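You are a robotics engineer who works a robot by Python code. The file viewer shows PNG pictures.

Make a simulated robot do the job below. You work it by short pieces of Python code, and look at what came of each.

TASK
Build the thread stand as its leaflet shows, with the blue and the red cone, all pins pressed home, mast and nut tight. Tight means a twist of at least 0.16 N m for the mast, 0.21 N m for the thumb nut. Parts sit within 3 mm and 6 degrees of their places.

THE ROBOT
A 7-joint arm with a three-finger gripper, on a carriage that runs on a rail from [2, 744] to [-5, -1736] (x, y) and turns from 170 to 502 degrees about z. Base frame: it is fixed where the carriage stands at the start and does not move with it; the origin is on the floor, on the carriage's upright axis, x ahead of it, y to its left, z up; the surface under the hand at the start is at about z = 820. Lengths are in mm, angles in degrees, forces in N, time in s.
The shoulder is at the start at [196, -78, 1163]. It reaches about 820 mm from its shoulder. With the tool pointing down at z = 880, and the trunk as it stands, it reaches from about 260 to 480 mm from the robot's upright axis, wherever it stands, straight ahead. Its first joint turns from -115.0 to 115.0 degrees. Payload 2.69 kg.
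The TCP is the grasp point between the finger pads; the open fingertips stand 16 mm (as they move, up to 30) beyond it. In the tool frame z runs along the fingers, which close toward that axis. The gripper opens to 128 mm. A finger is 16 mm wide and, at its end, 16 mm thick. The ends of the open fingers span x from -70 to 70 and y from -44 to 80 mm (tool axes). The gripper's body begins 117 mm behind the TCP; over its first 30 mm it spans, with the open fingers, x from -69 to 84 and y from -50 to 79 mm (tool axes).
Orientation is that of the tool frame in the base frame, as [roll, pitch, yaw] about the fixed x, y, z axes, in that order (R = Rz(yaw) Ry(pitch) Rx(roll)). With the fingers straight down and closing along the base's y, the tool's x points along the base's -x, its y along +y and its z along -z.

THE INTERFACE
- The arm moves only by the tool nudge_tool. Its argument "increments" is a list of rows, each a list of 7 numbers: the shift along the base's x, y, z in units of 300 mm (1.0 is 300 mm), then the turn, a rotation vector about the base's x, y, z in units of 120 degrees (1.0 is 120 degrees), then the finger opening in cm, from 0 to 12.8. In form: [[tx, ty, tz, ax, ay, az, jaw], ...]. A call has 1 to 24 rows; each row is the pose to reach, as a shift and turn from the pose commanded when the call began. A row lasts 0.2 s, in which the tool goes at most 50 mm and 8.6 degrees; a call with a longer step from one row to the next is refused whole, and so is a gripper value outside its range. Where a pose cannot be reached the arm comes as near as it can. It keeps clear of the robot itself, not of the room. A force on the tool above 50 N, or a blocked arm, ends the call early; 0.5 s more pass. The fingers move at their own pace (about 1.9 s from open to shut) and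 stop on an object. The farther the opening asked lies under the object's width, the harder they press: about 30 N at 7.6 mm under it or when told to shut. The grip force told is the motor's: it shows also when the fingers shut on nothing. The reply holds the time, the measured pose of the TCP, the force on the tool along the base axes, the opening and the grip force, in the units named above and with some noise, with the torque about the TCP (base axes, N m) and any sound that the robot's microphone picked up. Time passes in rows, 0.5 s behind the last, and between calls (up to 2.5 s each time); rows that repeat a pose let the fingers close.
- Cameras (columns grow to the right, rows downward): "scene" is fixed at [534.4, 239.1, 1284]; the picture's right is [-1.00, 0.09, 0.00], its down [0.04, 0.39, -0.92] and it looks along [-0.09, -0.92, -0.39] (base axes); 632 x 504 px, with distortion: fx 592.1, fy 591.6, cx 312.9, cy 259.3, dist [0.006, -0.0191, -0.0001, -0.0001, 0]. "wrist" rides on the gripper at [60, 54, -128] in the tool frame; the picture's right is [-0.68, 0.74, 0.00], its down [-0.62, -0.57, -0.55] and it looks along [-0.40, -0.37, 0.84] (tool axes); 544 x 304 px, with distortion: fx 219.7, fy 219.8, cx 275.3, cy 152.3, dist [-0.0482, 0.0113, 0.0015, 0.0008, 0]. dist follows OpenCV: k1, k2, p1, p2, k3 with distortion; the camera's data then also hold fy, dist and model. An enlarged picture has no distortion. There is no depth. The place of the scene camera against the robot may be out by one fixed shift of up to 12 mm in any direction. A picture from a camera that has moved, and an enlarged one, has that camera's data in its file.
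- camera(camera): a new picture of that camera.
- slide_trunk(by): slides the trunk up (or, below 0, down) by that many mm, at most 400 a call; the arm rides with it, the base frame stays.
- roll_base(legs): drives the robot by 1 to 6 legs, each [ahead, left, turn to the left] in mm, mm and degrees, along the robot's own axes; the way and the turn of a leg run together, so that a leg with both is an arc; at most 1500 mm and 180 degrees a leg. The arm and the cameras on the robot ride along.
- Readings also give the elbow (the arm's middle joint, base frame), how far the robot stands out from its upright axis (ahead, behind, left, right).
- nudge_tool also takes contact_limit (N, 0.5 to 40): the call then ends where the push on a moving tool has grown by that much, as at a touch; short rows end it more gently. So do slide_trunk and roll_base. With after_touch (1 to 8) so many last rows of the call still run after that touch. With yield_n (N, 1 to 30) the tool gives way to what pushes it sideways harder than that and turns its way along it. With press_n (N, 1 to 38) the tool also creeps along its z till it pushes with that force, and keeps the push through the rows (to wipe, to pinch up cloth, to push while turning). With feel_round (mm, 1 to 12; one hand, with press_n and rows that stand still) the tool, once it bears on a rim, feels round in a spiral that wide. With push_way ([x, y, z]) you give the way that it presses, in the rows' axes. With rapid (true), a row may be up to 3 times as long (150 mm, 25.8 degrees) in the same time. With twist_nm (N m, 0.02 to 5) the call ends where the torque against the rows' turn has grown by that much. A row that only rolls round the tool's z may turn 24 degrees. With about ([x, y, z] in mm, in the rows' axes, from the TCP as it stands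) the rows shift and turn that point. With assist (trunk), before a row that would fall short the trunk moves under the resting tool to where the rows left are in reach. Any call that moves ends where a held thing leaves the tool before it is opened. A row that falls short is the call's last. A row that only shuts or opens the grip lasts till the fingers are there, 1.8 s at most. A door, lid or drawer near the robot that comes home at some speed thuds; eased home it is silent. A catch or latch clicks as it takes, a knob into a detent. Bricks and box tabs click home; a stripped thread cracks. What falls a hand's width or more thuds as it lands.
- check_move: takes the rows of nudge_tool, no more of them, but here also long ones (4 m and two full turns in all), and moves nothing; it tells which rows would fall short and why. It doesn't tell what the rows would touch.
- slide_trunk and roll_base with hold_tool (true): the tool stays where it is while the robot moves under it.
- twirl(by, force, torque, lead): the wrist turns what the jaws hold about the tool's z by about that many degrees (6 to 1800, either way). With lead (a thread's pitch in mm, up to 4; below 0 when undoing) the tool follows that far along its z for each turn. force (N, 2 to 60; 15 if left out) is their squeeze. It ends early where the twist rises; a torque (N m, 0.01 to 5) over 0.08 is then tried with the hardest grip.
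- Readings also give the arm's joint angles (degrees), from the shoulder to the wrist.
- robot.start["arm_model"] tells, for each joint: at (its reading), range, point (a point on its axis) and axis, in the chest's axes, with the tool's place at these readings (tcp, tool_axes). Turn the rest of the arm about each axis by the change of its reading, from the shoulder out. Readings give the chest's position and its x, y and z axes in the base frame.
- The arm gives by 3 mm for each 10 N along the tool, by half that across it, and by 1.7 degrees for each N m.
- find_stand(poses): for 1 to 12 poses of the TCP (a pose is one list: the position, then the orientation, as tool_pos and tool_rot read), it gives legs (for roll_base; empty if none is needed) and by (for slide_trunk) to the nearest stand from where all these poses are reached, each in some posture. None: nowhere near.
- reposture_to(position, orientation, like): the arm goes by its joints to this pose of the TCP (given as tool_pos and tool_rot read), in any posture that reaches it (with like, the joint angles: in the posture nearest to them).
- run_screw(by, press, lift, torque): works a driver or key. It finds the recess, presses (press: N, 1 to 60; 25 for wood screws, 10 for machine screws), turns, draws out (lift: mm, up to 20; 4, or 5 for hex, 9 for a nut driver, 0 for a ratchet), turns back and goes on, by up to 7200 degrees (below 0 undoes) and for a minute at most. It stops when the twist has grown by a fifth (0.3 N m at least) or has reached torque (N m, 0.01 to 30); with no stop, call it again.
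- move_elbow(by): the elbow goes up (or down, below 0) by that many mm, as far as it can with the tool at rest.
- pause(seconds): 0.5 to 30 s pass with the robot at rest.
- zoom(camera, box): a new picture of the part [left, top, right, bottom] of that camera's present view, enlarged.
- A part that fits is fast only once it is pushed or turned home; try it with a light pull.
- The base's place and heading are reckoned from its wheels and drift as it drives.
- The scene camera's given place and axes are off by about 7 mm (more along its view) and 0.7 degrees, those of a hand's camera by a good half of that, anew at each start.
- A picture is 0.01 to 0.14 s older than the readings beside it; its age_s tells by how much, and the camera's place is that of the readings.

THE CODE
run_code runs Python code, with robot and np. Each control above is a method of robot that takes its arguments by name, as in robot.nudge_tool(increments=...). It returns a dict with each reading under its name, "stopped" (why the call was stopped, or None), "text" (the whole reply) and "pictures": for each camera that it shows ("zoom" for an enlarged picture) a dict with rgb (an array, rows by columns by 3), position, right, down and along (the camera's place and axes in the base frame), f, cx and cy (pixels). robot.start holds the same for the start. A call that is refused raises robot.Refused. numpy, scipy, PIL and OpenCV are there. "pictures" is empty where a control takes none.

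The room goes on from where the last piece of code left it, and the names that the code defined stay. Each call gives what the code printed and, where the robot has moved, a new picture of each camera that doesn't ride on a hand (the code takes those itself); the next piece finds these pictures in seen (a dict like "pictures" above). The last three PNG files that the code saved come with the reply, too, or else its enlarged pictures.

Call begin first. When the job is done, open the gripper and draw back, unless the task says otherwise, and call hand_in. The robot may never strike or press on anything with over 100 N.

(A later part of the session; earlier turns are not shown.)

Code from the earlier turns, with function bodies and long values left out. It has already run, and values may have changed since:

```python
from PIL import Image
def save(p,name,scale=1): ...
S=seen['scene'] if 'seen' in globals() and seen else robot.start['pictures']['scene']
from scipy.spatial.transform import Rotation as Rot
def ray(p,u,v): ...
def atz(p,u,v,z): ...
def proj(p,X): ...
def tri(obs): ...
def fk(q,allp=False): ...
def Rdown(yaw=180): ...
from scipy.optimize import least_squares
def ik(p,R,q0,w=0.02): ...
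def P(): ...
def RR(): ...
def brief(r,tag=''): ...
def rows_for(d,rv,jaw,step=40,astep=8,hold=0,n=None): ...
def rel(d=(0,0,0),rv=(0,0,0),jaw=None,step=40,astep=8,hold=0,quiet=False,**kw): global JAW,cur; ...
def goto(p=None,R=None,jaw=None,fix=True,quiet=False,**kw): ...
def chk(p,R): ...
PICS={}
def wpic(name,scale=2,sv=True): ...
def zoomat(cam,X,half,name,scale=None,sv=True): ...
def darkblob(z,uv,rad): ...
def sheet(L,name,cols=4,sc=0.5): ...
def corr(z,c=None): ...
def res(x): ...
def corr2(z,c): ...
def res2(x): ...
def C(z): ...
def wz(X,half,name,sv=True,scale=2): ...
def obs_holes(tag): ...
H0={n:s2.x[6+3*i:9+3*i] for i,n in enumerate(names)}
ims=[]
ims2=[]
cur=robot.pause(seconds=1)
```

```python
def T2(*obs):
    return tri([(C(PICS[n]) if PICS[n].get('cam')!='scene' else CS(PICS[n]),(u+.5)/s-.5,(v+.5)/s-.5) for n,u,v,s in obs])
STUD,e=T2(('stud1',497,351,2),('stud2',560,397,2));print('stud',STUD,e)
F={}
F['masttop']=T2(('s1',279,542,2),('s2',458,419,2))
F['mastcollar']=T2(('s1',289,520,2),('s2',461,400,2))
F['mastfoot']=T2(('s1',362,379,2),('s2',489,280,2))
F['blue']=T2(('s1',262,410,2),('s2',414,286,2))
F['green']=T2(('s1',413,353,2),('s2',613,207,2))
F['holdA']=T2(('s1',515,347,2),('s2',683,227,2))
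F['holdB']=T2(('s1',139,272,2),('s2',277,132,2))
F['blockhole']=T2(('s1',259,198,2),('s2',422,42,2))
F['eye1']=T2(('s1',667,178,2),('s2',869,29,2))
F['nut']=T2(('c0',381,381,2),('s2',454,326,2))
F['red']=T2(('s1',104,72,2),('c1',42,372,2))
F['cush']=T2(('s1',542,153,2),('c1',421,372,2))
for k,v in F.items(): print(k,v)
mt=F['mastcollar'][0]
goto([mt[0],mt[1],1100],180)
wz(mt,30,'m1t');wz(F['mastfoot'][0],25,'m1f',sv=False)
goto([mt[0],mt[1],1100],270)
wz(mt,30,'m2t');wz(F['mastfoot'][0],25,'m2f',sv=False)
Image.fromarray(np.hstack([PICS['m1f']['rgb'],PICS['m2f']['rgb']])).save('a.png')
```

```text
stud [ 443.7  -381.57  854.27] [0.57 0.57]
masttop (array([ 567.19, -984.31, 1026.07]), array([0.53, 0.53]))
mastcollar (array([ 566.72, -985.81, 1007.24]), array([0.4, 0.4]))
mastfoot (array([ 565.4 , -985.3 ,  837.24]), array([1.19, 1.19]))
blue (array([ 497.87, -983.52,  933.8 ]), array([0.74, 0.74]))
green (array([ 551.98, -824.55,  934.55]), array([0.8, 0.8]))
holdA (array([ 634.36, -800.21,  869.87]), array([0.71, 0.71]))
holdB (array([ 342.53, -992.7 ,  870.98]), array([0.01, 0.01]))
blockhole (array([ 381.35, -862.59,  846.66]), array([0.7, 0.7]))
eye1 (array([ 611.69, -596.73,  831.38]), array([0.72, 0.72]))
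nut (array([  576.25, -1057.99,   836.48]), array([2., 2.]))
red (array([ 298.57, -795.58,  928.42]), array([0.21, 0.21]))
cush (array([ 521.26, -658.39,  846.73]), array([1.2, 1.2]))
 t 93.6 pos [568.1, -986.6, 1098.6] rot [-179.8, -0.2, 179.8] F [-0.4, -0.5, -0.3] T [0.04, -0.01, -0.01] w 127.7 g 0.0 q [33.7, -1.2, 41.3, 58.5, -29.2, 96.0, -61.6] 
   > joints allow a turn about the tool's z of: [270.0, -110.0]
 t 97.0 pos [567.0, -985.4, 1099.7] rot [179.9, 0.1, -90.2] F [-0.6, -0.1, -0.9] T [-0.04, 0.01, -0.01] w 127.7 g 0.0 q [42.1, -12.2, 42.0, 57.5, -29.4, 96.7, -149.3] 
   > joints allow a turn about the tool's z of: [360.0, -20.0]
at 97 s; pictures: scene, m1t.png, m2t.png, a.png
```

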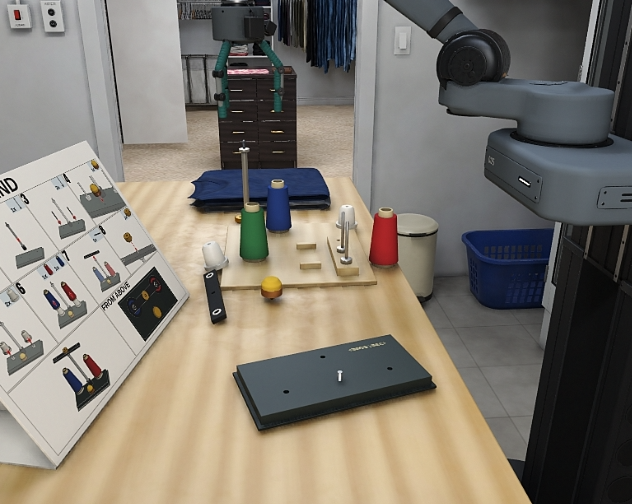

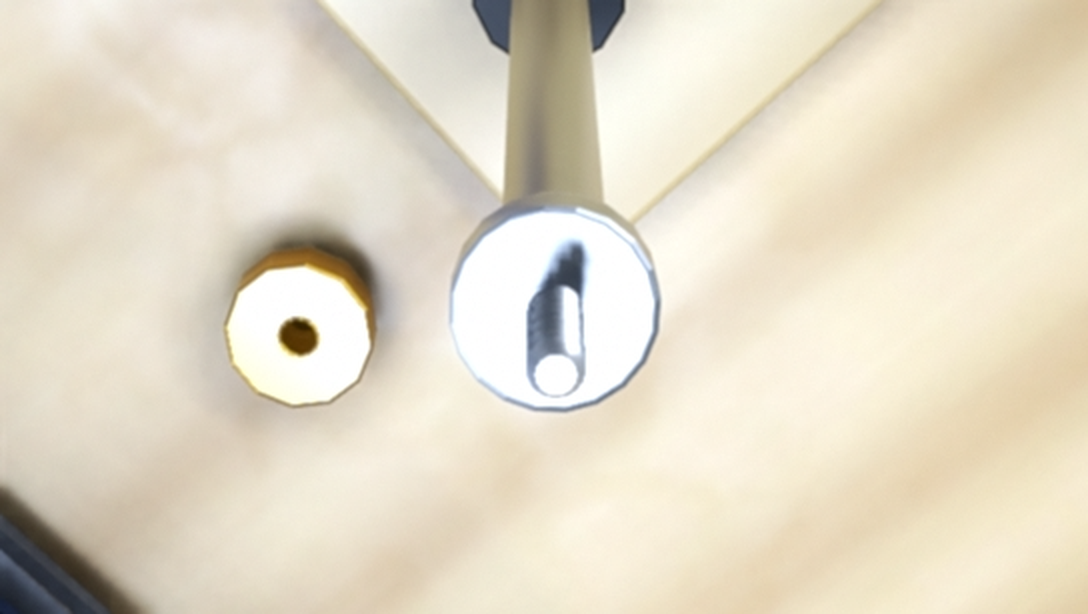

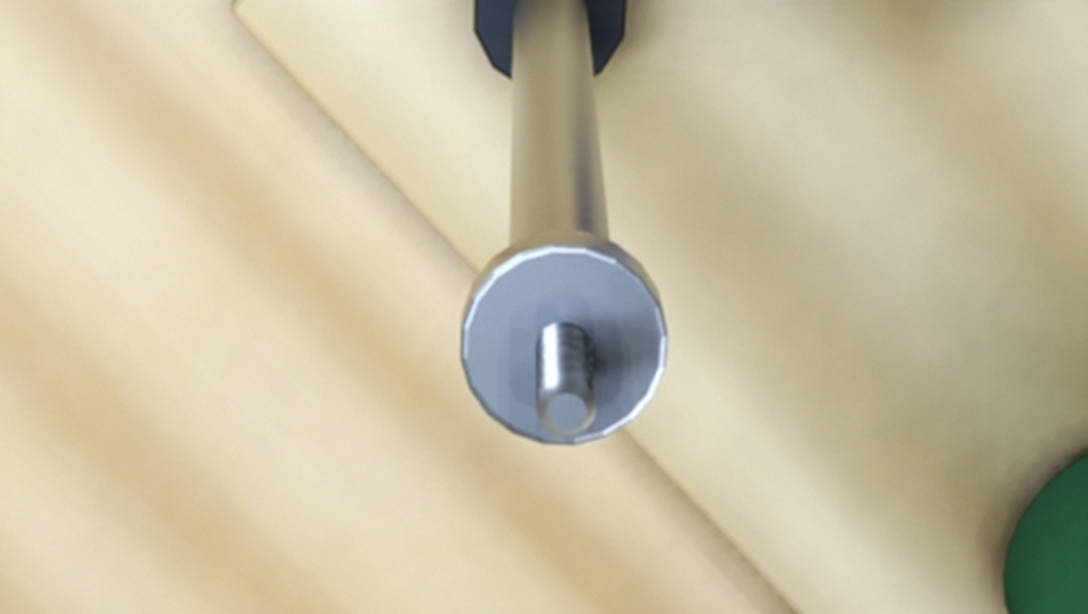

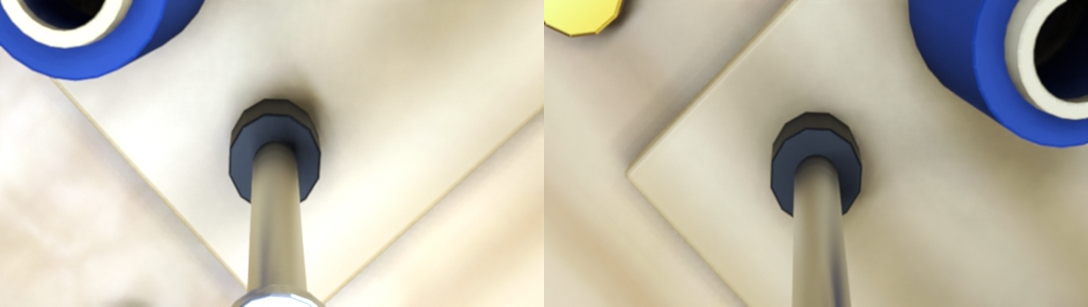

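```python
def size(n,X,px,s=2):
    z=C(PICS[n]) if PICS[n].get('cam')!='scene' else CS(PICS[n])
    return px/s/z['f']*((np.array(X)-z['position'])@z['along'])
a=T2(('m1t',556,375,2),('m2t',566,411,2));print('top',a,size('m2t',a[0],58))
b=T2(('m1t',555,308,2),('m2t',564,344,2));print('collar',b,size('m2t',b[0],205))
c=T2(('m1f',275,160,1),('m2f',272,174,1));print('foot top',c,size('m2f',c[0],91,1),'shaft',size('m2f',c[0],45,1))
MT,MC,MF=a[0],b[0],c[0]
r=robot.camera(camera='scene');S1=r['pictures']['scene']
pts=[]
ims=[]
for n,X in [('hX',H0['hX']),('hN',H0['hN']),('hF',H0['hF']),('stud',STUD),('mt',MT),('blockhole',F['blockhole'][0]),('holdA',F['holdA'][0]),('holdB',F['holdB'][0]),('eye1',F['eye1'][0])]:
    u,v=proj(S1,X);print(n,u,v)
for nm,box in [('sa',[275,330,400,410]),('sb',[200,135,305,219]),('sc',[300,195,405,279]),('sd',[190,235,300,325])]:
    z=robot.zoom(camera='scene',box=box)['pictures']['zoom'];z['cam']='scene';PICS[nm]=z;ims.append(z['rgb'])
Image.fromarray(np.vstack([np.hstack(ims[:2]),np.hstack(ims[2:])])).save('a.png')
```

```text
top (array([ 566.09, -983.19, 1031.27]), array([0.24, 0.24])) 5.6286528768540975
collar (array([ 566.04, -983.17, 1012.54]), array([0.33, 0.33])) 21.35678686713364
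foot top (array([ 566.1 , -983.61,  853.51]), array([0.91, 0.91])) 25.085799884227793 shaft 12.405065876815943
hX 284.2196422450577 399.6394588492659
hN 389.1745465116112 375.38385479214367
hF 321.389942919683 363.1444283379313
stud 338.54884331700976 377.4058991554101
mt 241.83485666837774 139.95803921418303
blockhole 337.39014847339627 241.96982822296857
holdA 207.54343268531426 247.22066984021396
holdB 347.2783673027458 209.6217351596053
eye1 214.81540414768128 317.2190129048633
at 97 s; pictures: a.png
```

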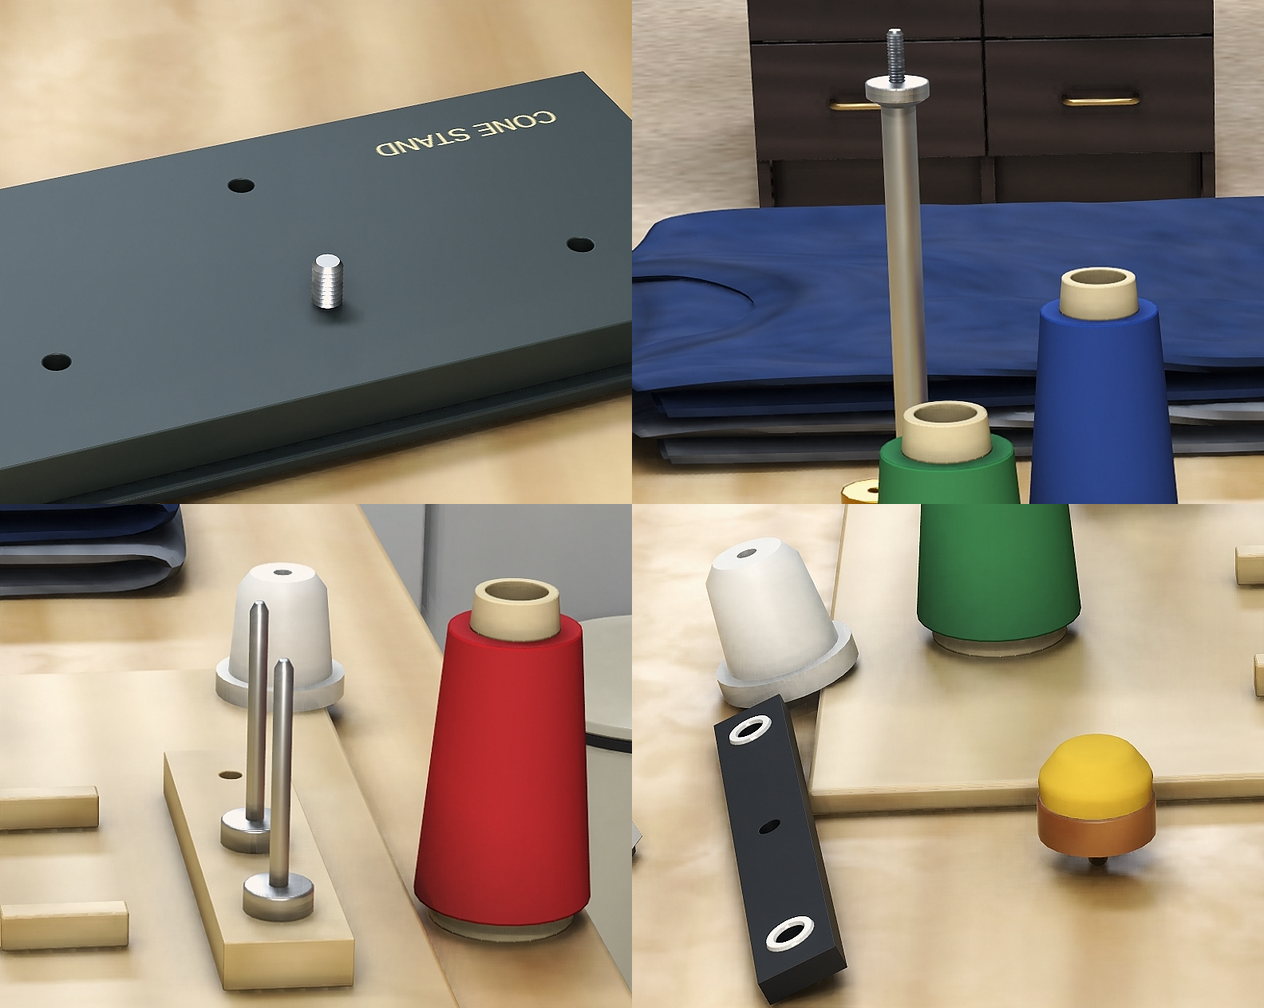

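```python
SP=[('sa',56,362,H0['hX'],1),('sa',580,244.5,H0['hN'],1),('sa',241,185.5,H0['hF'],1),('sa',327.5,260.5,STUD,1),
('sb',895-632,30,MT,1),('sb',897-632,83,MC,1),('sb',1098-632,276,F['blue'][0],.3),('sb',945-632,412,F['green'][0],.3),
('sc',230,775-504,F['blockhole'][0],.3),('sc',283,572-504,F['holdB'][0],.3),('sc',517,591-504,F['red'][0],.2),
('sd',746-632,553-504,F['holdA'][0],.3),('sd',790-632,934-504,F['eye1'][0],.3)]
def rs(c):
    out=[]
    for n,u,v,X,w in SP:
        z=corr(PICS[n],c);dep=(X-z['position'])@z['along']
        out+=list((proj(z,X)-[u,v])/z['f']*dep*w)
    return np.r_[out,c[:3]/15*.3,c[3:]/1*.3]
s3=least_squares(rs,np.zeros(6));print(s3.x,s3.fun.reshape(-1,2).T)
SCAL=s3.x
def CS(z): return corr(z,SCAL)
def sz(X,half,name,sv=True,scale=1.5):
    u,v=proj(CS(S),X);H,W=504,632
    hw,hh=half*W/H,half
    u=np.clip(u,hw,W-hw);v=np.clip(v,hh,H-hh)
    z=robot.zoom(camera='scene',box=[int(round(u-hw)),int(round(v-hh)),int(round(u+hw)),int(round(v+hh))])['pictures']['zoom']
    z['cam']='scene';z['tp']=P();z['tR']=RR();PICS[name]=z
    if sv: save(z,name+'.png',scale)
    return z
def aty(n,u,v,y,s=1):
    z=C(PICS[n]) if PICS[n].get('cam')!='scene' else CS(PICS[n])
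    o,d=ray(z,(u+.5)/s-.5,(v+.5)/s-.5);return o+d*(y-o[1])/d[1]
def atZ(n,u,v,zz,s=1):
    z=C(PICS[n]) if PICS[n].get('cam')!='scene' else CS(PICS[n])
    return atz(z,(u+.5)/s-.5,(v+.5)/s-.5,zz)
print('collar under',aty('sb',897-632,95,MC[1]),'collar top',aty('sb',897-632,83,MC[1]))
print('pins',T2(('sc',283,660-504,1),('s1',274,121,2)),T2(('sc',259,602-504,1),('s1',233,181,2)))
print('pin collars',T2(('sc',279,886-504,1),('s1',327,101,2)),T2(('sc',254,820-504,1),('s1',290,152,2)))
print('tray corner',T2(('sd',815-632,797-504,1),('s1',575,246,2)))
print('arm',T2(('sd',769-632,827-504,1),('s1',609,237,2)),T2(('sd',750-632,729-504,1),('s1',559,289,2)),T2(('sd',790-632,934-504,1),('s1',667,178,2)))
print('cush peg',aty('sd',1098-632,866-504,-658.4),'top',aty('sd',1096-632,745-504,-658.4))
```

```text
[ -0.24   8.24 -14.97   0.17  -0.1    0.19] [[ 0.42 -0.54  0.08 -0.22 -0.33 -0.05  0.08  0.18  0.    0.57  0.29  0.67  0.45 -0.   -0.3  -0.03]
 [ 0.61  0.21  0.36 -1.55 -0.96 -0.71  1.96  2.04 -0.19  1.2   0.43  0.79  0.72  0.16  0.05  0.06]]
collar under [ 566.3  -983.17 1007.65] collar top [ 566.09 -983.17 1011.86]
pins (array([ 382.45, -747.61,  927.24]), array([0.75, 0.75])) (array([ 381.98, -802.09,  927.64]), array([0.65, 0.65]))
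pin collars (array([ 382.23, -747.84,  853.22]), array([0.71, 0.71])) (array([ 382.19, -802.75,  853.36]), array([0.53, 0.53]))
tray corner (array([ 610.18, -698.39,  828.48]), array([1.12, 1.12]))
arm (array([ 622.38, -667.87,  833.49]), array([1.09, 1.09])) (array([ 632.61, -739.12,  834.45]), array([1.29, 1.29])) (array([ 612.34, -596.8 ,  833.82]), array([0.79, 0.79]))
cush peg [ 523.5  -658.4   820.33] top [ 522.84 -658.4   861.28]
at 97 s; pictures: none, as the robot has not moved
```

```python
goto([MC[0],MC[1],1075],250,jaw=50,hold=3)
goto([MC[0],MC[1],1022],250,step=15)
wz(MC,40,'a');sz(MC,40,'b')
```

```text
t 98.7 pos [566.3, -984.9, 1075.0] rot [-179.9, 0.2, -110.0] F [-0.4, -0.6, 0.6] T [-0.01, 0.0, 0.02] w 49.7 g 0.1 q [41.1, -11.0, 41.9, 63.6, -25.9, 88.7, -126.4] 
   > joints allow a turn about the tool's z of: [330.0, -40.0]
 t 100.3 pos [565.6, -984.5, 1021.5] rot [-179.8, 0.2, -110.0] F [0.4, 0.1, -0.1] T [-0.02, 0.0, 0.01] w 49.7 g 0.0 q [42.0, -12.1, 44.3, 71.9, -20.9, 75.2, -121.1] 
   > joints allow a turn about the tool's z of: [310.0, -50.0]
at 100 s; pictures: scene, a.png, b.png
```

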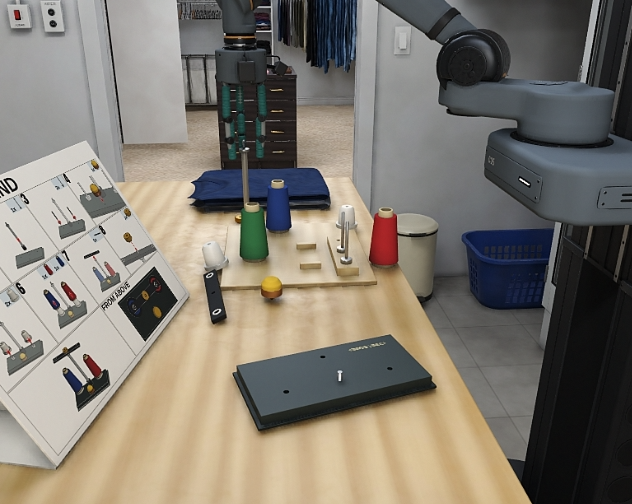

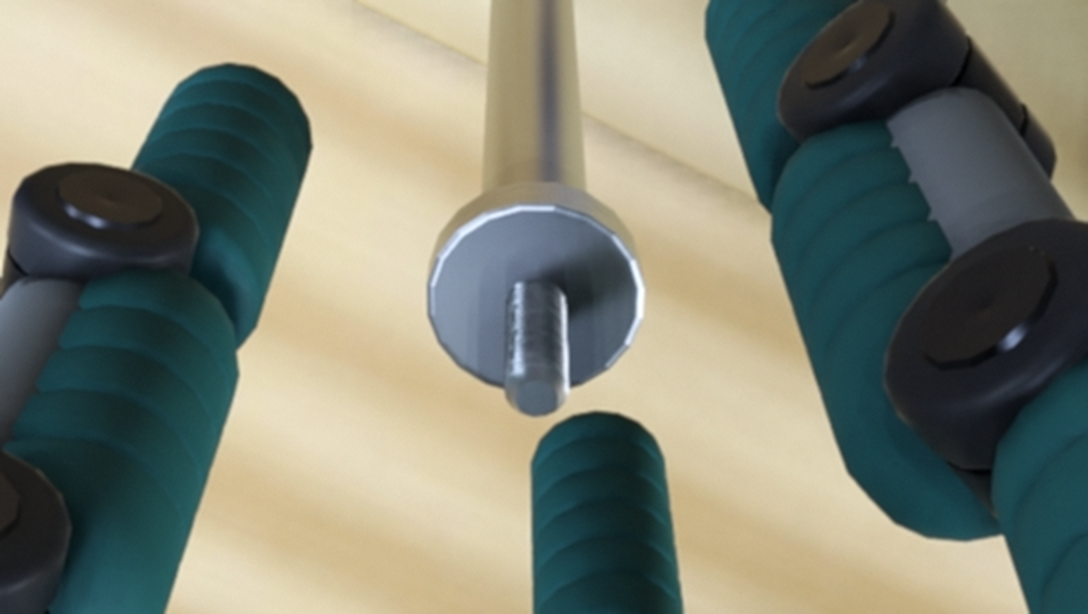

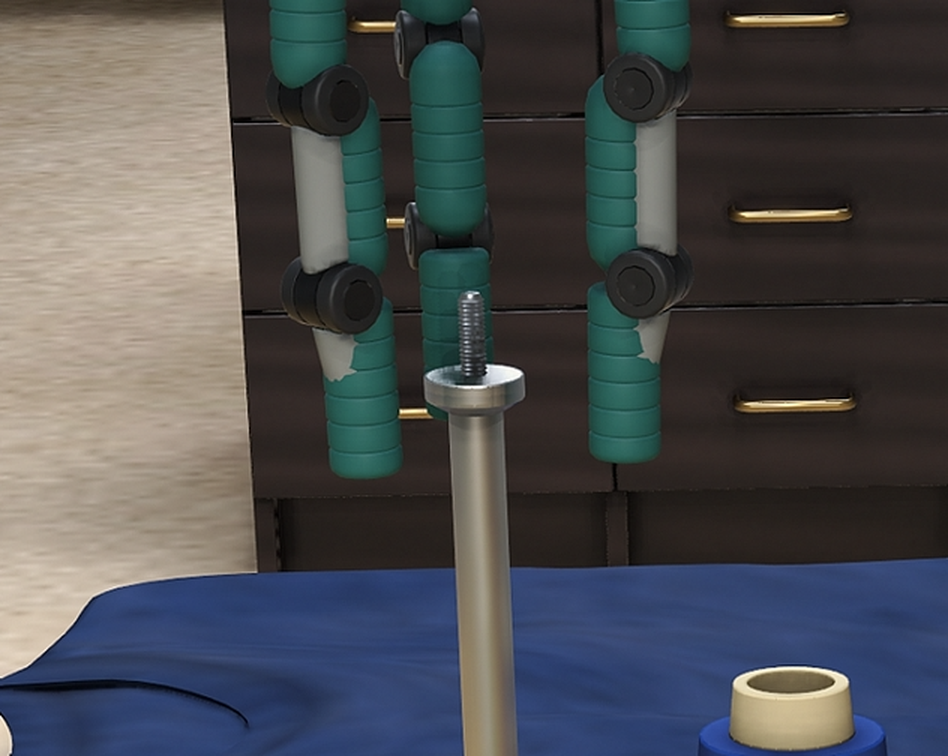

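```python
def settle(p,R=None,n=4,tol=0.35,quiet=True):
    global cur
    p=np.array(p,float)
    if R is None: R=RR()
    elif np.isscalar(R): R=Rdown(R)
    for i in range(n):
        cur=robot.pause(seconds=0.5)
        d=p-P();rv=np.degrees(Rot.from_matrix(R@RR().T).as_rotvec())
        if not quiet: print('  err',d,rv)
        if np.linalg.norm(d)<tol and np.linalg.norm(rv[:2])<0.15: break
        rel(d,rv,quiet=True,step=2,hold=1)
        if cur['stopped']: break
    print('settled',cur['tool_pos'],cur['tool_rot'],'err',p-P())
print(atZ('a',537,297,MC[2],2))
settle([MC[0],MC[1],1021],250,quiet=False)
rel(jaw=27,hold=1,quiet=True)
rel(jaw=21,hold=2)
rel(jaw=10,hold=3)
```

```text
[ 565.42 -984.43 1012.54]
  err [ 0.54  1.53 -0.5 ] [-0.12  0.26  0.  ]
  err [ 1.04 -1.27 -1.5 ] [-0.04 -0.41  0.  ]
  err [-0.26 -0.77  2.2 ] [-0.06  0.13  0.  ]
  err [ 1.64 -0.67  0.4 ] [-0.06  0.13  0.  ]
settled [566.3, -984.4, 1022.6] [180.0, 0.1, -110.0] err [-0.26  1.23 -1.6 ]
 t 106.9 pos [566.6, -984.4, 1022.6] rot [179.5, 0.0, -109.9] F [0.4, 0.0, 0.2] T [-0.03, -0.02, -0.05] w 21.8 g 2.3 q [41.5, -11.8, 45.2, 70.0, -21.8, 77.0, -121.6] 
   > mean force: [-0.02, -0.1, 0.11]
   > joints allow a turn about the tool's z of: [310.0, -50.0]
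 t 108.3 pos [566.6, -984.4, 1022.5] rot [179.5, 0.0, -109.9] F [0.4, 0.2, -0.6] T [0.0, -0.04, -0.01] w 21.2 g 26.3 q [41.5, -11.8, 45.2, 69.9, -21.9, 77.1, -121.6] 
   > mean force: [-0.01, 0.14, 0.01]
   > joints allow a turn about the tool's z of: [310.0, -50.0]
at 108 s; pictures: scene
```

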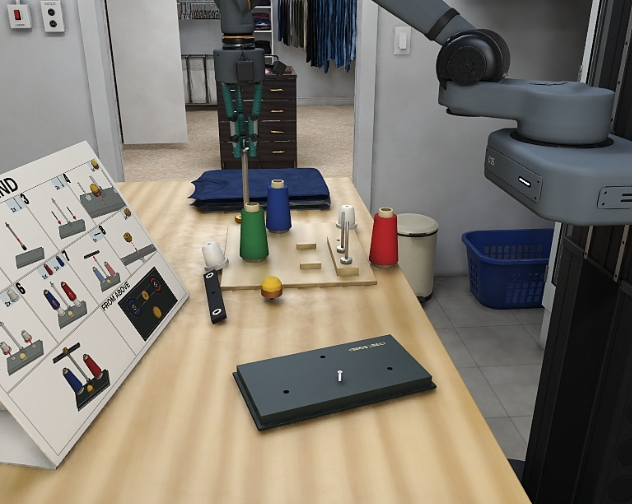

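```python
GRIP_M=P()[2]
rel([0,0,25],step=5,hold=2)
print(chk([550,-960,1155],250))
goto([550,-960,1155],250,step=20,fix=False)
print(chk([444,-382,1155],300))
goto([480,-600,1155],290,step=25,fix=False)
goto([STUD[0],STUD[1],1075],340,step=20,fix=False)
cur=robot.pause(seconds=1);brief(cur)
sz([STUD[0],STUD[1],875],42,'a');wz([STUD[0],STUD[1],875],30,'b')
```

```text
t 110.0 pos [567.9, -985.0, 1048.4] rot [179.5, 0.0, -109.9] F [0.1, 0.6, -1.2] T [0.01, 0.02, -0.02] w 21.2 g 26.5 q [41.0, -11.1, 43.7, 66.5, -24.1, 83.3, -124.0] 
   > mean force: [0.13, -0.25, -0.74]
   > joints allow a turn about the tool's z of: [330.0, -50.0]
every row is in reach
 t 111.7 pos [549.6, -959.8, 1155.3] rot [-180.0, 0.1, -110.1] F [0.7, -0.7, -0.6] T [0.0, -0.02, 0.01] w 21.2 g 26.4 q [39.2, -10.3, 33.9, 59.1, -33.2, 105.4, -132.5] 
   > joints allow a turn about the tool's z of: [350.0, -40.0]
every row is in reach
 t 115.2 pos [479.4, -600.0, 1156.6] rot [-179.7, -0.1, -69.6] F [-0.8, 0.9, -0.2] T [-0.02, -0.01, 0.02] w 21.2 g 27.0 q [19.2, -40.6, 4.8, 103.8, -24.4, 84.4, -113.6] 
   > joints allow a turn about the tool's z of: [310.0, -60.0]
 t 118.1 pos [444.6, -381.3, 1070.9] rot [-179.8, -0.2, -20.2] F [-0.7, -0.1, -1.1] T [0.0, -0.01, -0.02] w 21.2 g 26.9 q [0.9, -51.6, 22.3, 99.8, -18.8, 67.6, -127.6] 
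   > joints allow a turn about the tool's z of: [310.0, -40.0]
 t 119.1 pos [444.0, -381.0, 1071.1] rot [-179.8, -0.4, -20.3] F [0.6, -0.1, -1.2] T [-0.01, 0.0, 0.02] w 21.2 g 26.5 q [1.0, -51.6, 22.3, 99.9, -18.7, 67.5, -127.6] 
   > mean force: [0.27, -0.18, -0.81]
at 119 s; pictures: scene, a.png, b.png
```

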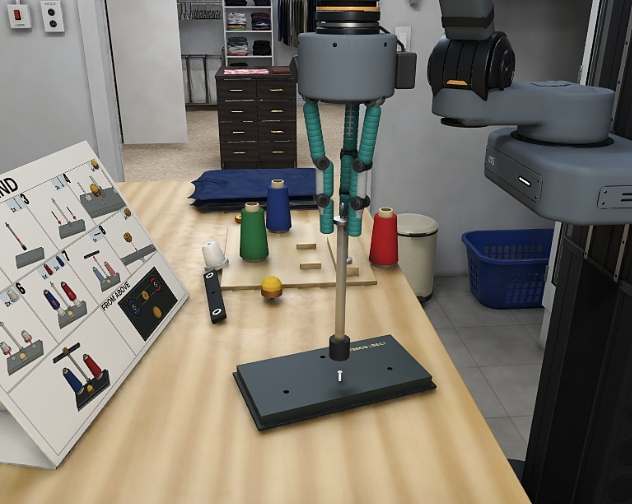

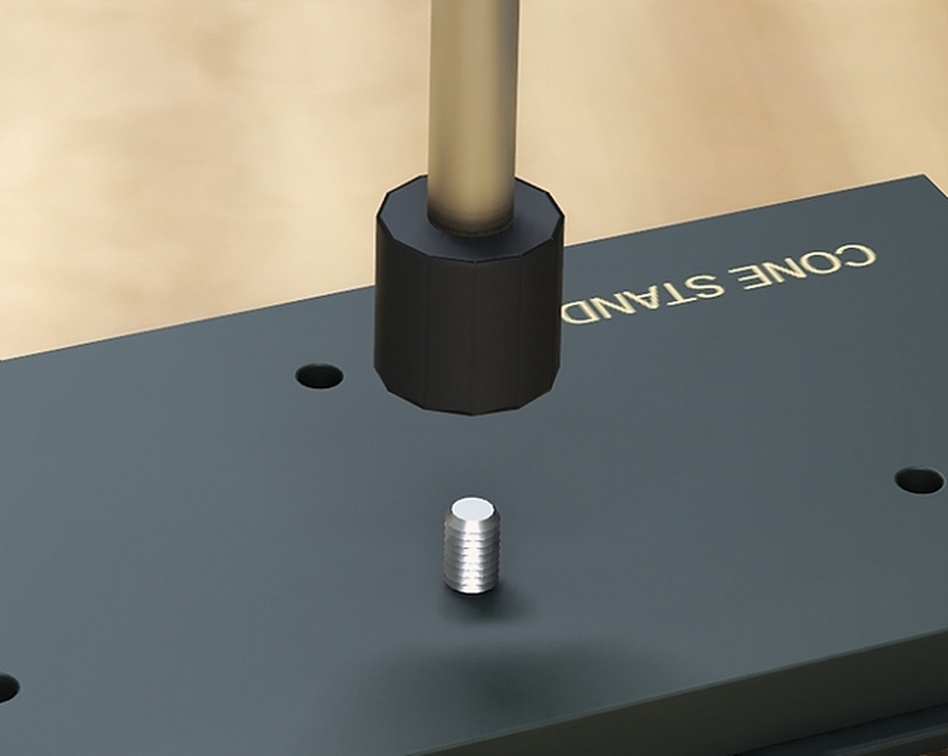

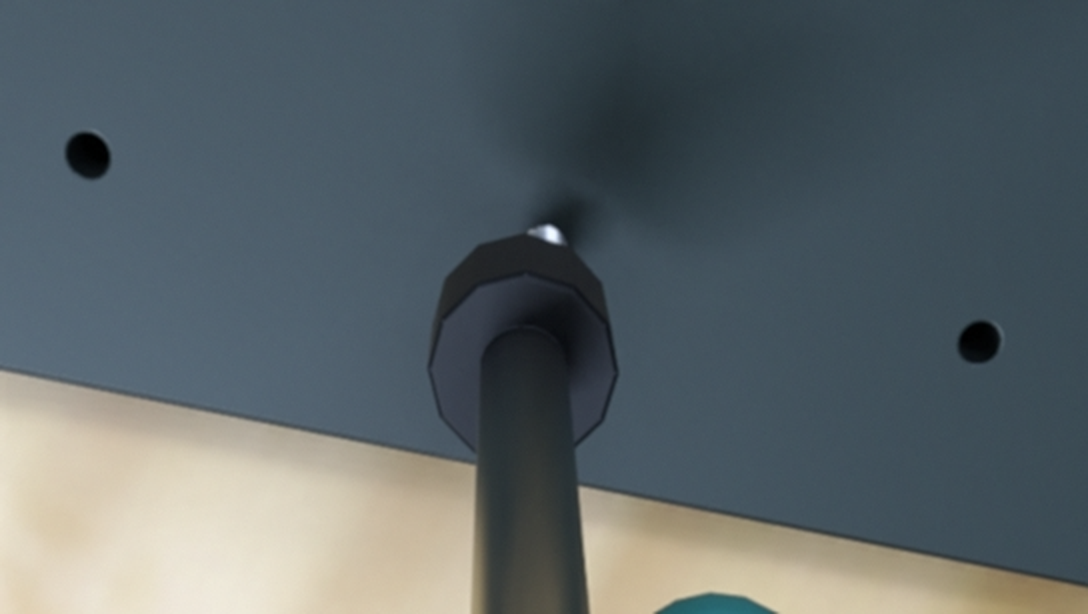

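```python
zf=853.5+P()[2]-GRIP_M
ft=atZ('b',523.5,368,zf,2);print('foot',ft,'tool frame',RR().T@(ft-P()))
print('hF',atZ('b',88,155,839.5,2)-H0['hF'],'hN',atZ('b',980,342,839.5,2)-H0['hN'])
print('tri',T2(('b',523.5,368,2),('a',471,217,1.5)))
print('scene foot',atZ('a',471,217,zf,1.5),aty('a',471,217,ft[1],1.5),'stud',aty('a',472,509,STUD[1],1.5), 'mid',(H0['hX']+H0['hN'])/2)
```

```text
foot [ 445.58 -379.11  902.1 ] tool frame [ -0.36  -1.73 169.01]
hF [54.53 75.84 -0.1 ] hN [0.93 0.16 0.3 ]
tri (array([ 445.18, -379.11,  902.3 ]), array([0.42, 0.42]))
scene foot [ 444.71 -379.51  902.1 ] [ 444.77 -379.11  902.34] stud [ 443.6  -381.57  852.51] mid [ 443.6  -382.09  839.24]
at 119 s; pictures: none, as the robot has not moved
```

```python
STUD=np.array([443.6,-382.0,853.0])
rel([-1.2,-2.6,-18],step=4,hold=2)
cur=robot.pause(seconds=1);brief(cur)
sz([STUD[0],STUD[1],865],42,'a');wz([STUD[0],STUD[1],865],30,'b')
```

```text
t 120.6 pos [442.8, -383.8, 1054.8] rot [-179.8, -0.3, -20.3] F [0.6, 0.2, -0.5] T [0.01, 0.0, 0.0] w 21.2 g 26.7 q [1.8, -52.6, 23.6, 102.1, -17.3, 63.2, -126.0] 
   > mean force: [-0.46, 0.16, -0.87]
   > joints allow a turn about the tool's z of: [310.0, -40.0]
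 t 121.6 pos [442.7, -383.8, 1054.9] rot [-179.8, -0.4, -20.3] F [-1.3, -0.3, -1.6] T [0.05, 0.0, -0.01] w 21.2 g 26.8 q [1.8, -52.6, 23.6, 102.1, -17.3, 63.2, -126.0] 
   > mean force: [0.13, 0.34, -0.94]
at 122 s; pictures: scene, a.png, b.png
```

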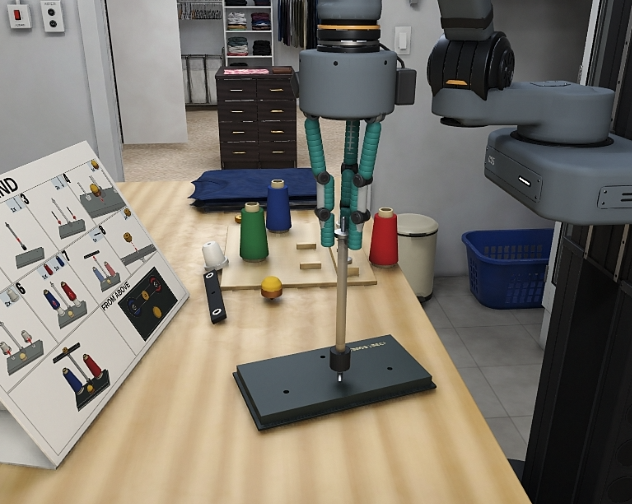

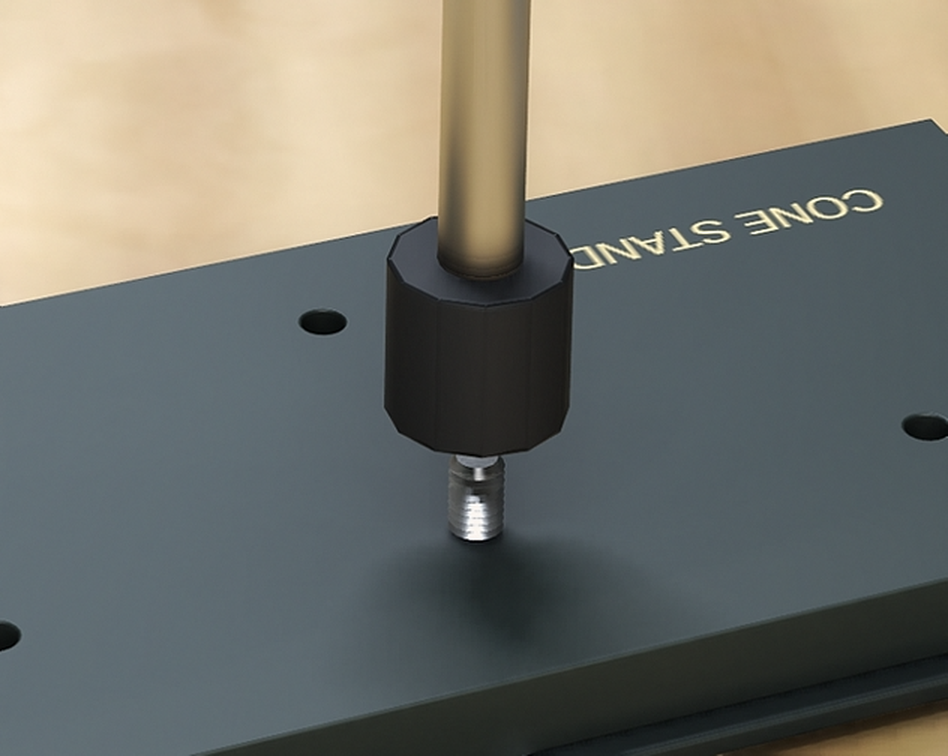

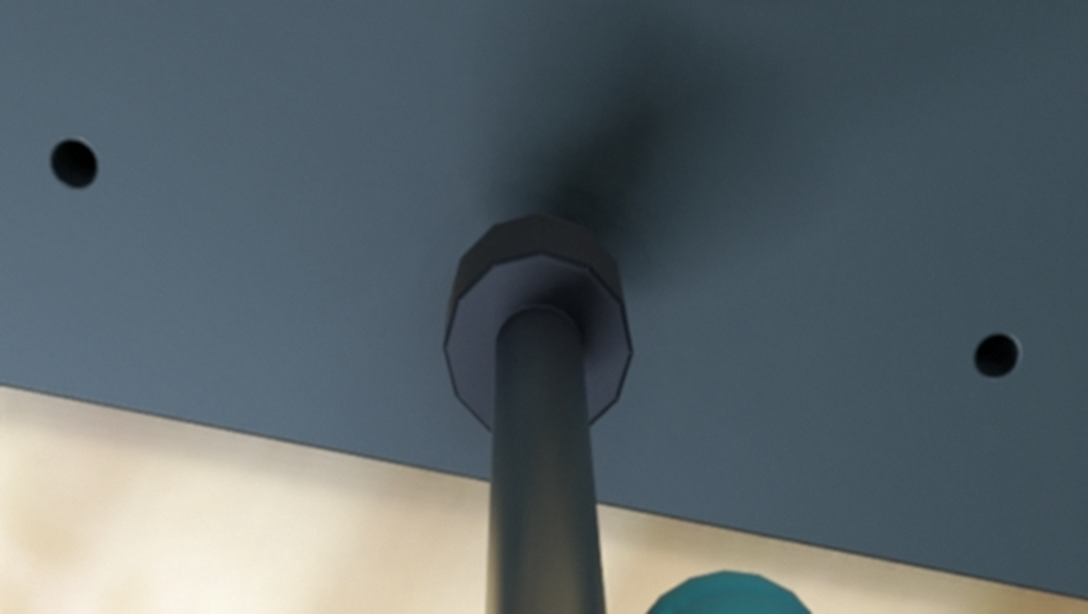

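```python
zf=853.5+P()[2]-GRIP_M
ft=atZ('b',538.5,348,zf,2);o=(atZ('b',74,163,839.5,2)+atZ('b',997,355,839.5,2))/2
print('foot-stud',ft-o, 'scene',atZ('a',481,259,zf,1.5)-STUD)
rel([0,0,-16],step=1,contact_limit=3)
cur=robot.pause(seconds=1);brief(cur)
sz([STUD[0],STUD[1],865],42,'a');wz([STUD[0],STUD[1],865],30,'b')
print('mast bottom',P()[2]-194.5)
```

```text
foot-stud [-0.01  1.07 46.4 ] scene [-0.    1.73 32.9 ]
 t 125.5 pos [443.6, -382.2, 1038.6] rot [-179.8, -0.3, -20.3] F [0.0, 2.5, -1.4] T [0.05, 0.03, 0.04] w 21.2 g 26.7 q [2.4, -53.3, 25.4, 103.5, -16.0, 59.4, -124.9] STOP:stopped in row 16: the force on the tool changed by as much as was asked; the commanded pose now lies on the row's line, as far along as the tool got
   > joints allow a turn about the tool's z of: [310.0, -40.0]
   > stopped in row 16: the force on the tool changed by as much as was asked; the commanded pose now lies on the row's line, as far along as the tool got
 t 126.5 pos [443.6, -382.2, 1038.6] rot [-179.8, -0.3, -20.3] F [0.6, 2.8, -1.4] T [0.0, 0.0, -0.03] w 21.2 g 26.6 q [2.4, -53.3, 25.4, 103.5, -16.0, 59.4, -124.8] 
   > mean force: [0.58, 2.64, -1.69]
mast bottom 844.0999999999999
at 127 s; pictures: scene, a.png, b.png
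```

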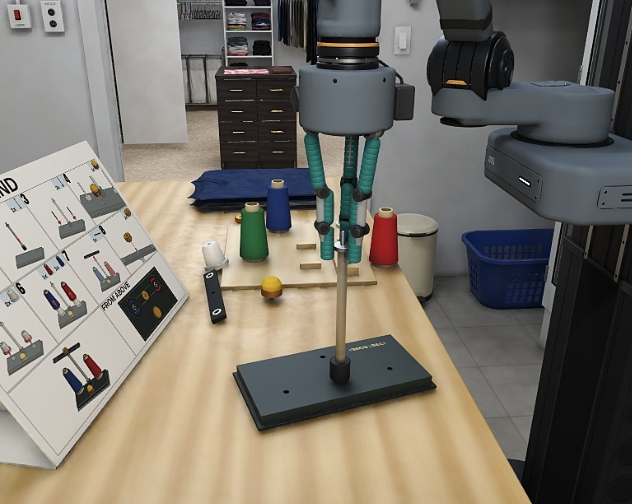

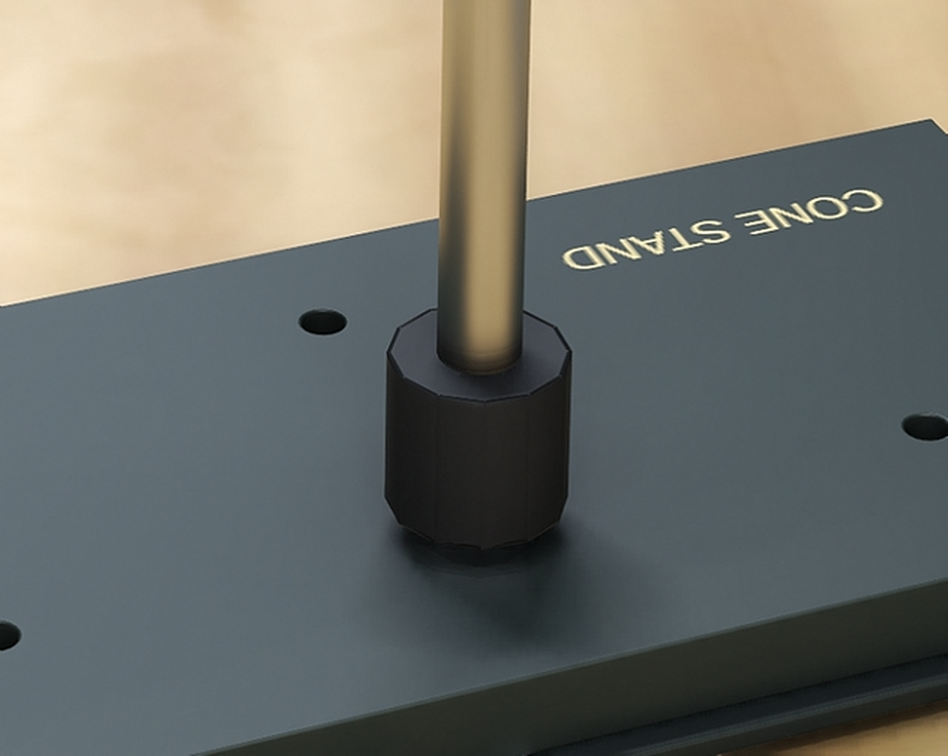

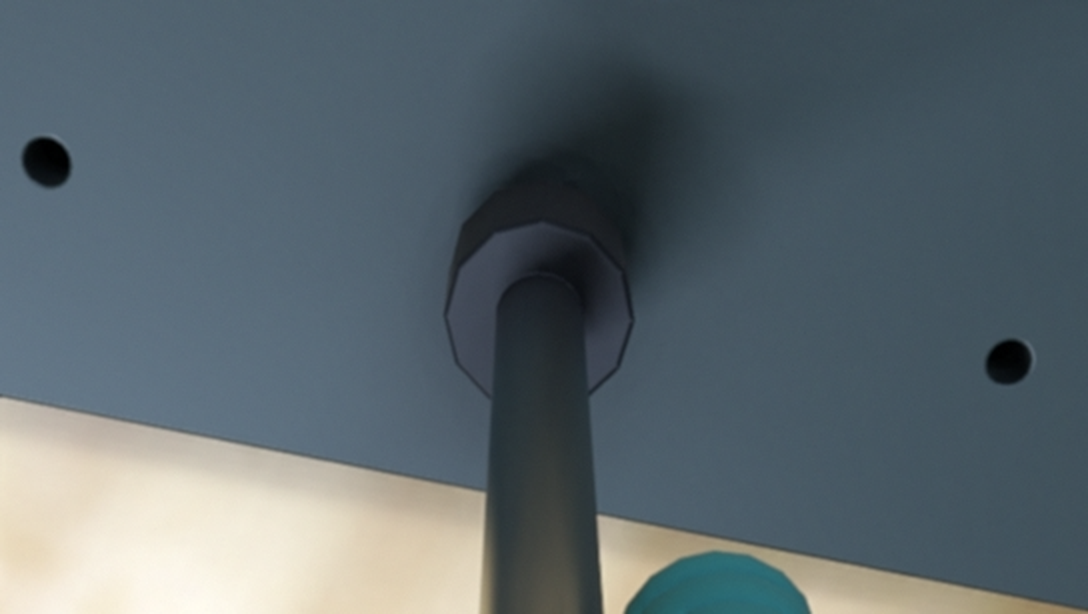

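```python
rel([0,0.3,-0.9],[0,0,-240],astep=12*0+8,twist_nm=0.12)
cur=robot.pause(seconds=1);brief(cur)
sz([STUD[0],STUD[1],865],42,'a')
```

```text
t 133.2 pos [444.4, -382.3, 1038.1] rot [180.0, -0.3, 99.7] F [1.2, 3.4, -2.8] T [0.0, 0.0, 0.02] w 21.2 g 26.6 q [-17.6, -26.0, 19.7, 113.4, -14.2, 54.5, 109.1] 
   > joints allow a turn about the tool's z of: [70.0, -280.0]
 t 134.2 pos [444.4, -382.3, 1038.1] rot [180.0, -0.3, 99.7] F [0.6, 3.0, -3.1] T [0.07, 0.03, 0.0] w 21.2 g 27.0 q [-17.6, -26.0, 19.7, 113.4, -14.2, 54.5, 109.1] 
   > mean force: [0.25, 3.35, -2.51]
at 134 s; pictures: scene, a.png
```

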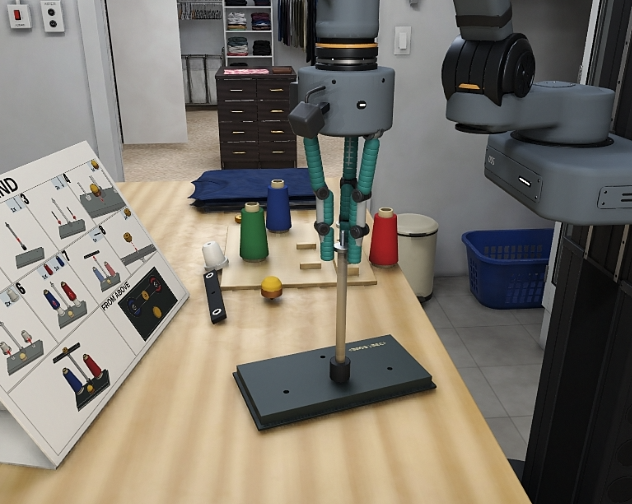

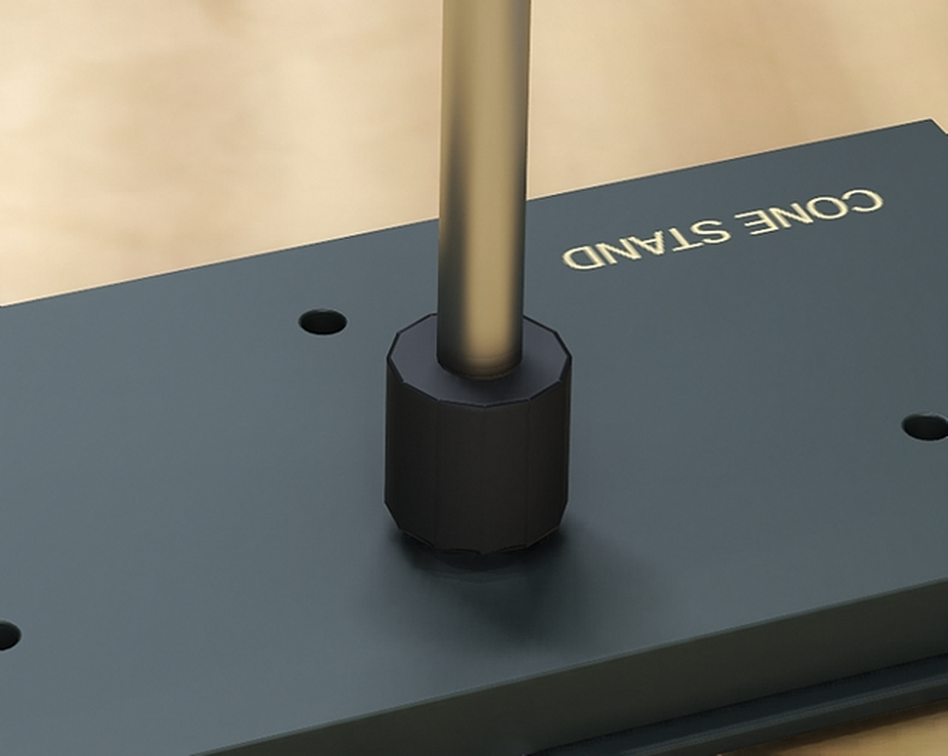

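```python
rel([0,0.8,-0.4],hold=2)
cur=robot.twirl(by=1500,force=20,torque=0.25,lead=1.25);brief(cur)
JAW=cur['width']
sz([STUD[0],STUD[1],865],42,'a')
```

```text
t 134.9 pos [444.2, -382.1, 1038.1] rot [179.9, -0.3, 99.7] F [1.8, 1.3, -0.3] T [-0.02, -0.03, -0.03] w 21.2 g 26.6 q [-17.7, -26.0, 19.8, 113.4, -14.3, 54.4, 109.3] 
   > mean force: [1.85, 1.69, 0.18]
   > joints allow a turn about the tool's z of: [70.0, -280.0]
 t 198.3 pos [442.5, -381.1, 1034.2] rot [179.9, -0.4, 49.5] F [0.6, 0.3, -0.5] T [-0.05, -0.02, -0.01] w 32.4 g 0.0 q [-36.5, 1.7, 18.4, 117.1, -13.5, 51.4, 151.7] 
   > mean force: [0.01, 0.13, 0.18]
   > fingers rolled: 1130.0
   > strokes: 7
at 198 s; pictures: scene, a.png
```

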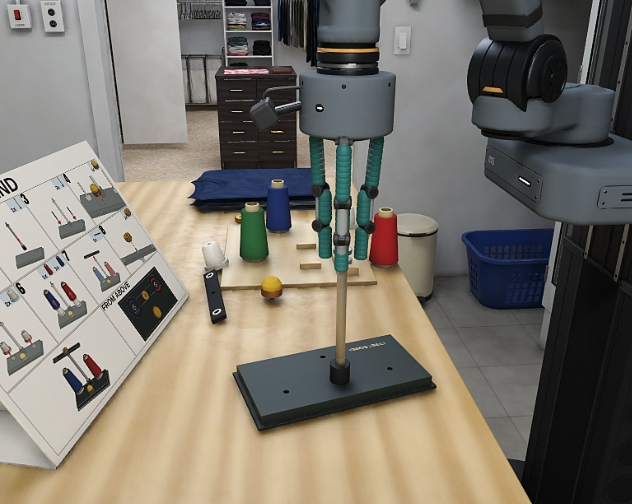

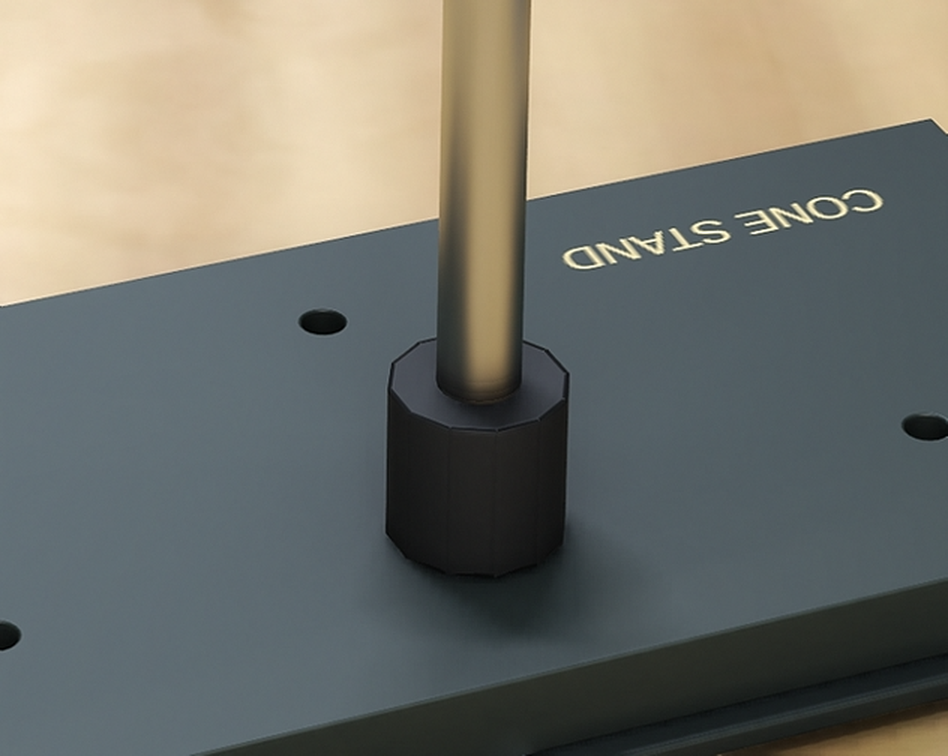

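```python
print(cur['stopped'],[k for k in cur])
cur=robot.twirl(by=500,force=20,torque=0.25,lead=1.25);brief(cur)
JAW=cur['width']
sz([STUD[0],STUD[1],865],42,'a')
```

```text
None ['stopped', 'text', 'time', 'tool_pos', 'tool_rot', 'ft_force', 'mean force', 'torque', 'width', 'grasp_force', 'joint angles', 'elbow', 'trunk travel left (down, up)', 'robot x, y, heading', 'stands out', 'chest position', 'chest axes', 'fingers rolled', 'strokes', 'pictures']
 t 229.0 pos [443.6, -382.3, 1032.3] rot [-179.9, 0.2, -145.5] F [-0.6, 0.0, -0.1] T [-0.02, -0.02, -0.03] w 32.4 g 0.1 q [-16.7, -27.7, 20.6, 113.5, -14.2, 53.2, -4.2] STOP:the twist at the wrist rose to the torque asked for
   > mean force: [-0.03, 0.02, 0.08]
   > fingers rolled: 194.0
   > strokes: 4
   > stopped: the twist at the wrist rose to the torque asked for
at 229 s; pictures: scene, a.png
```

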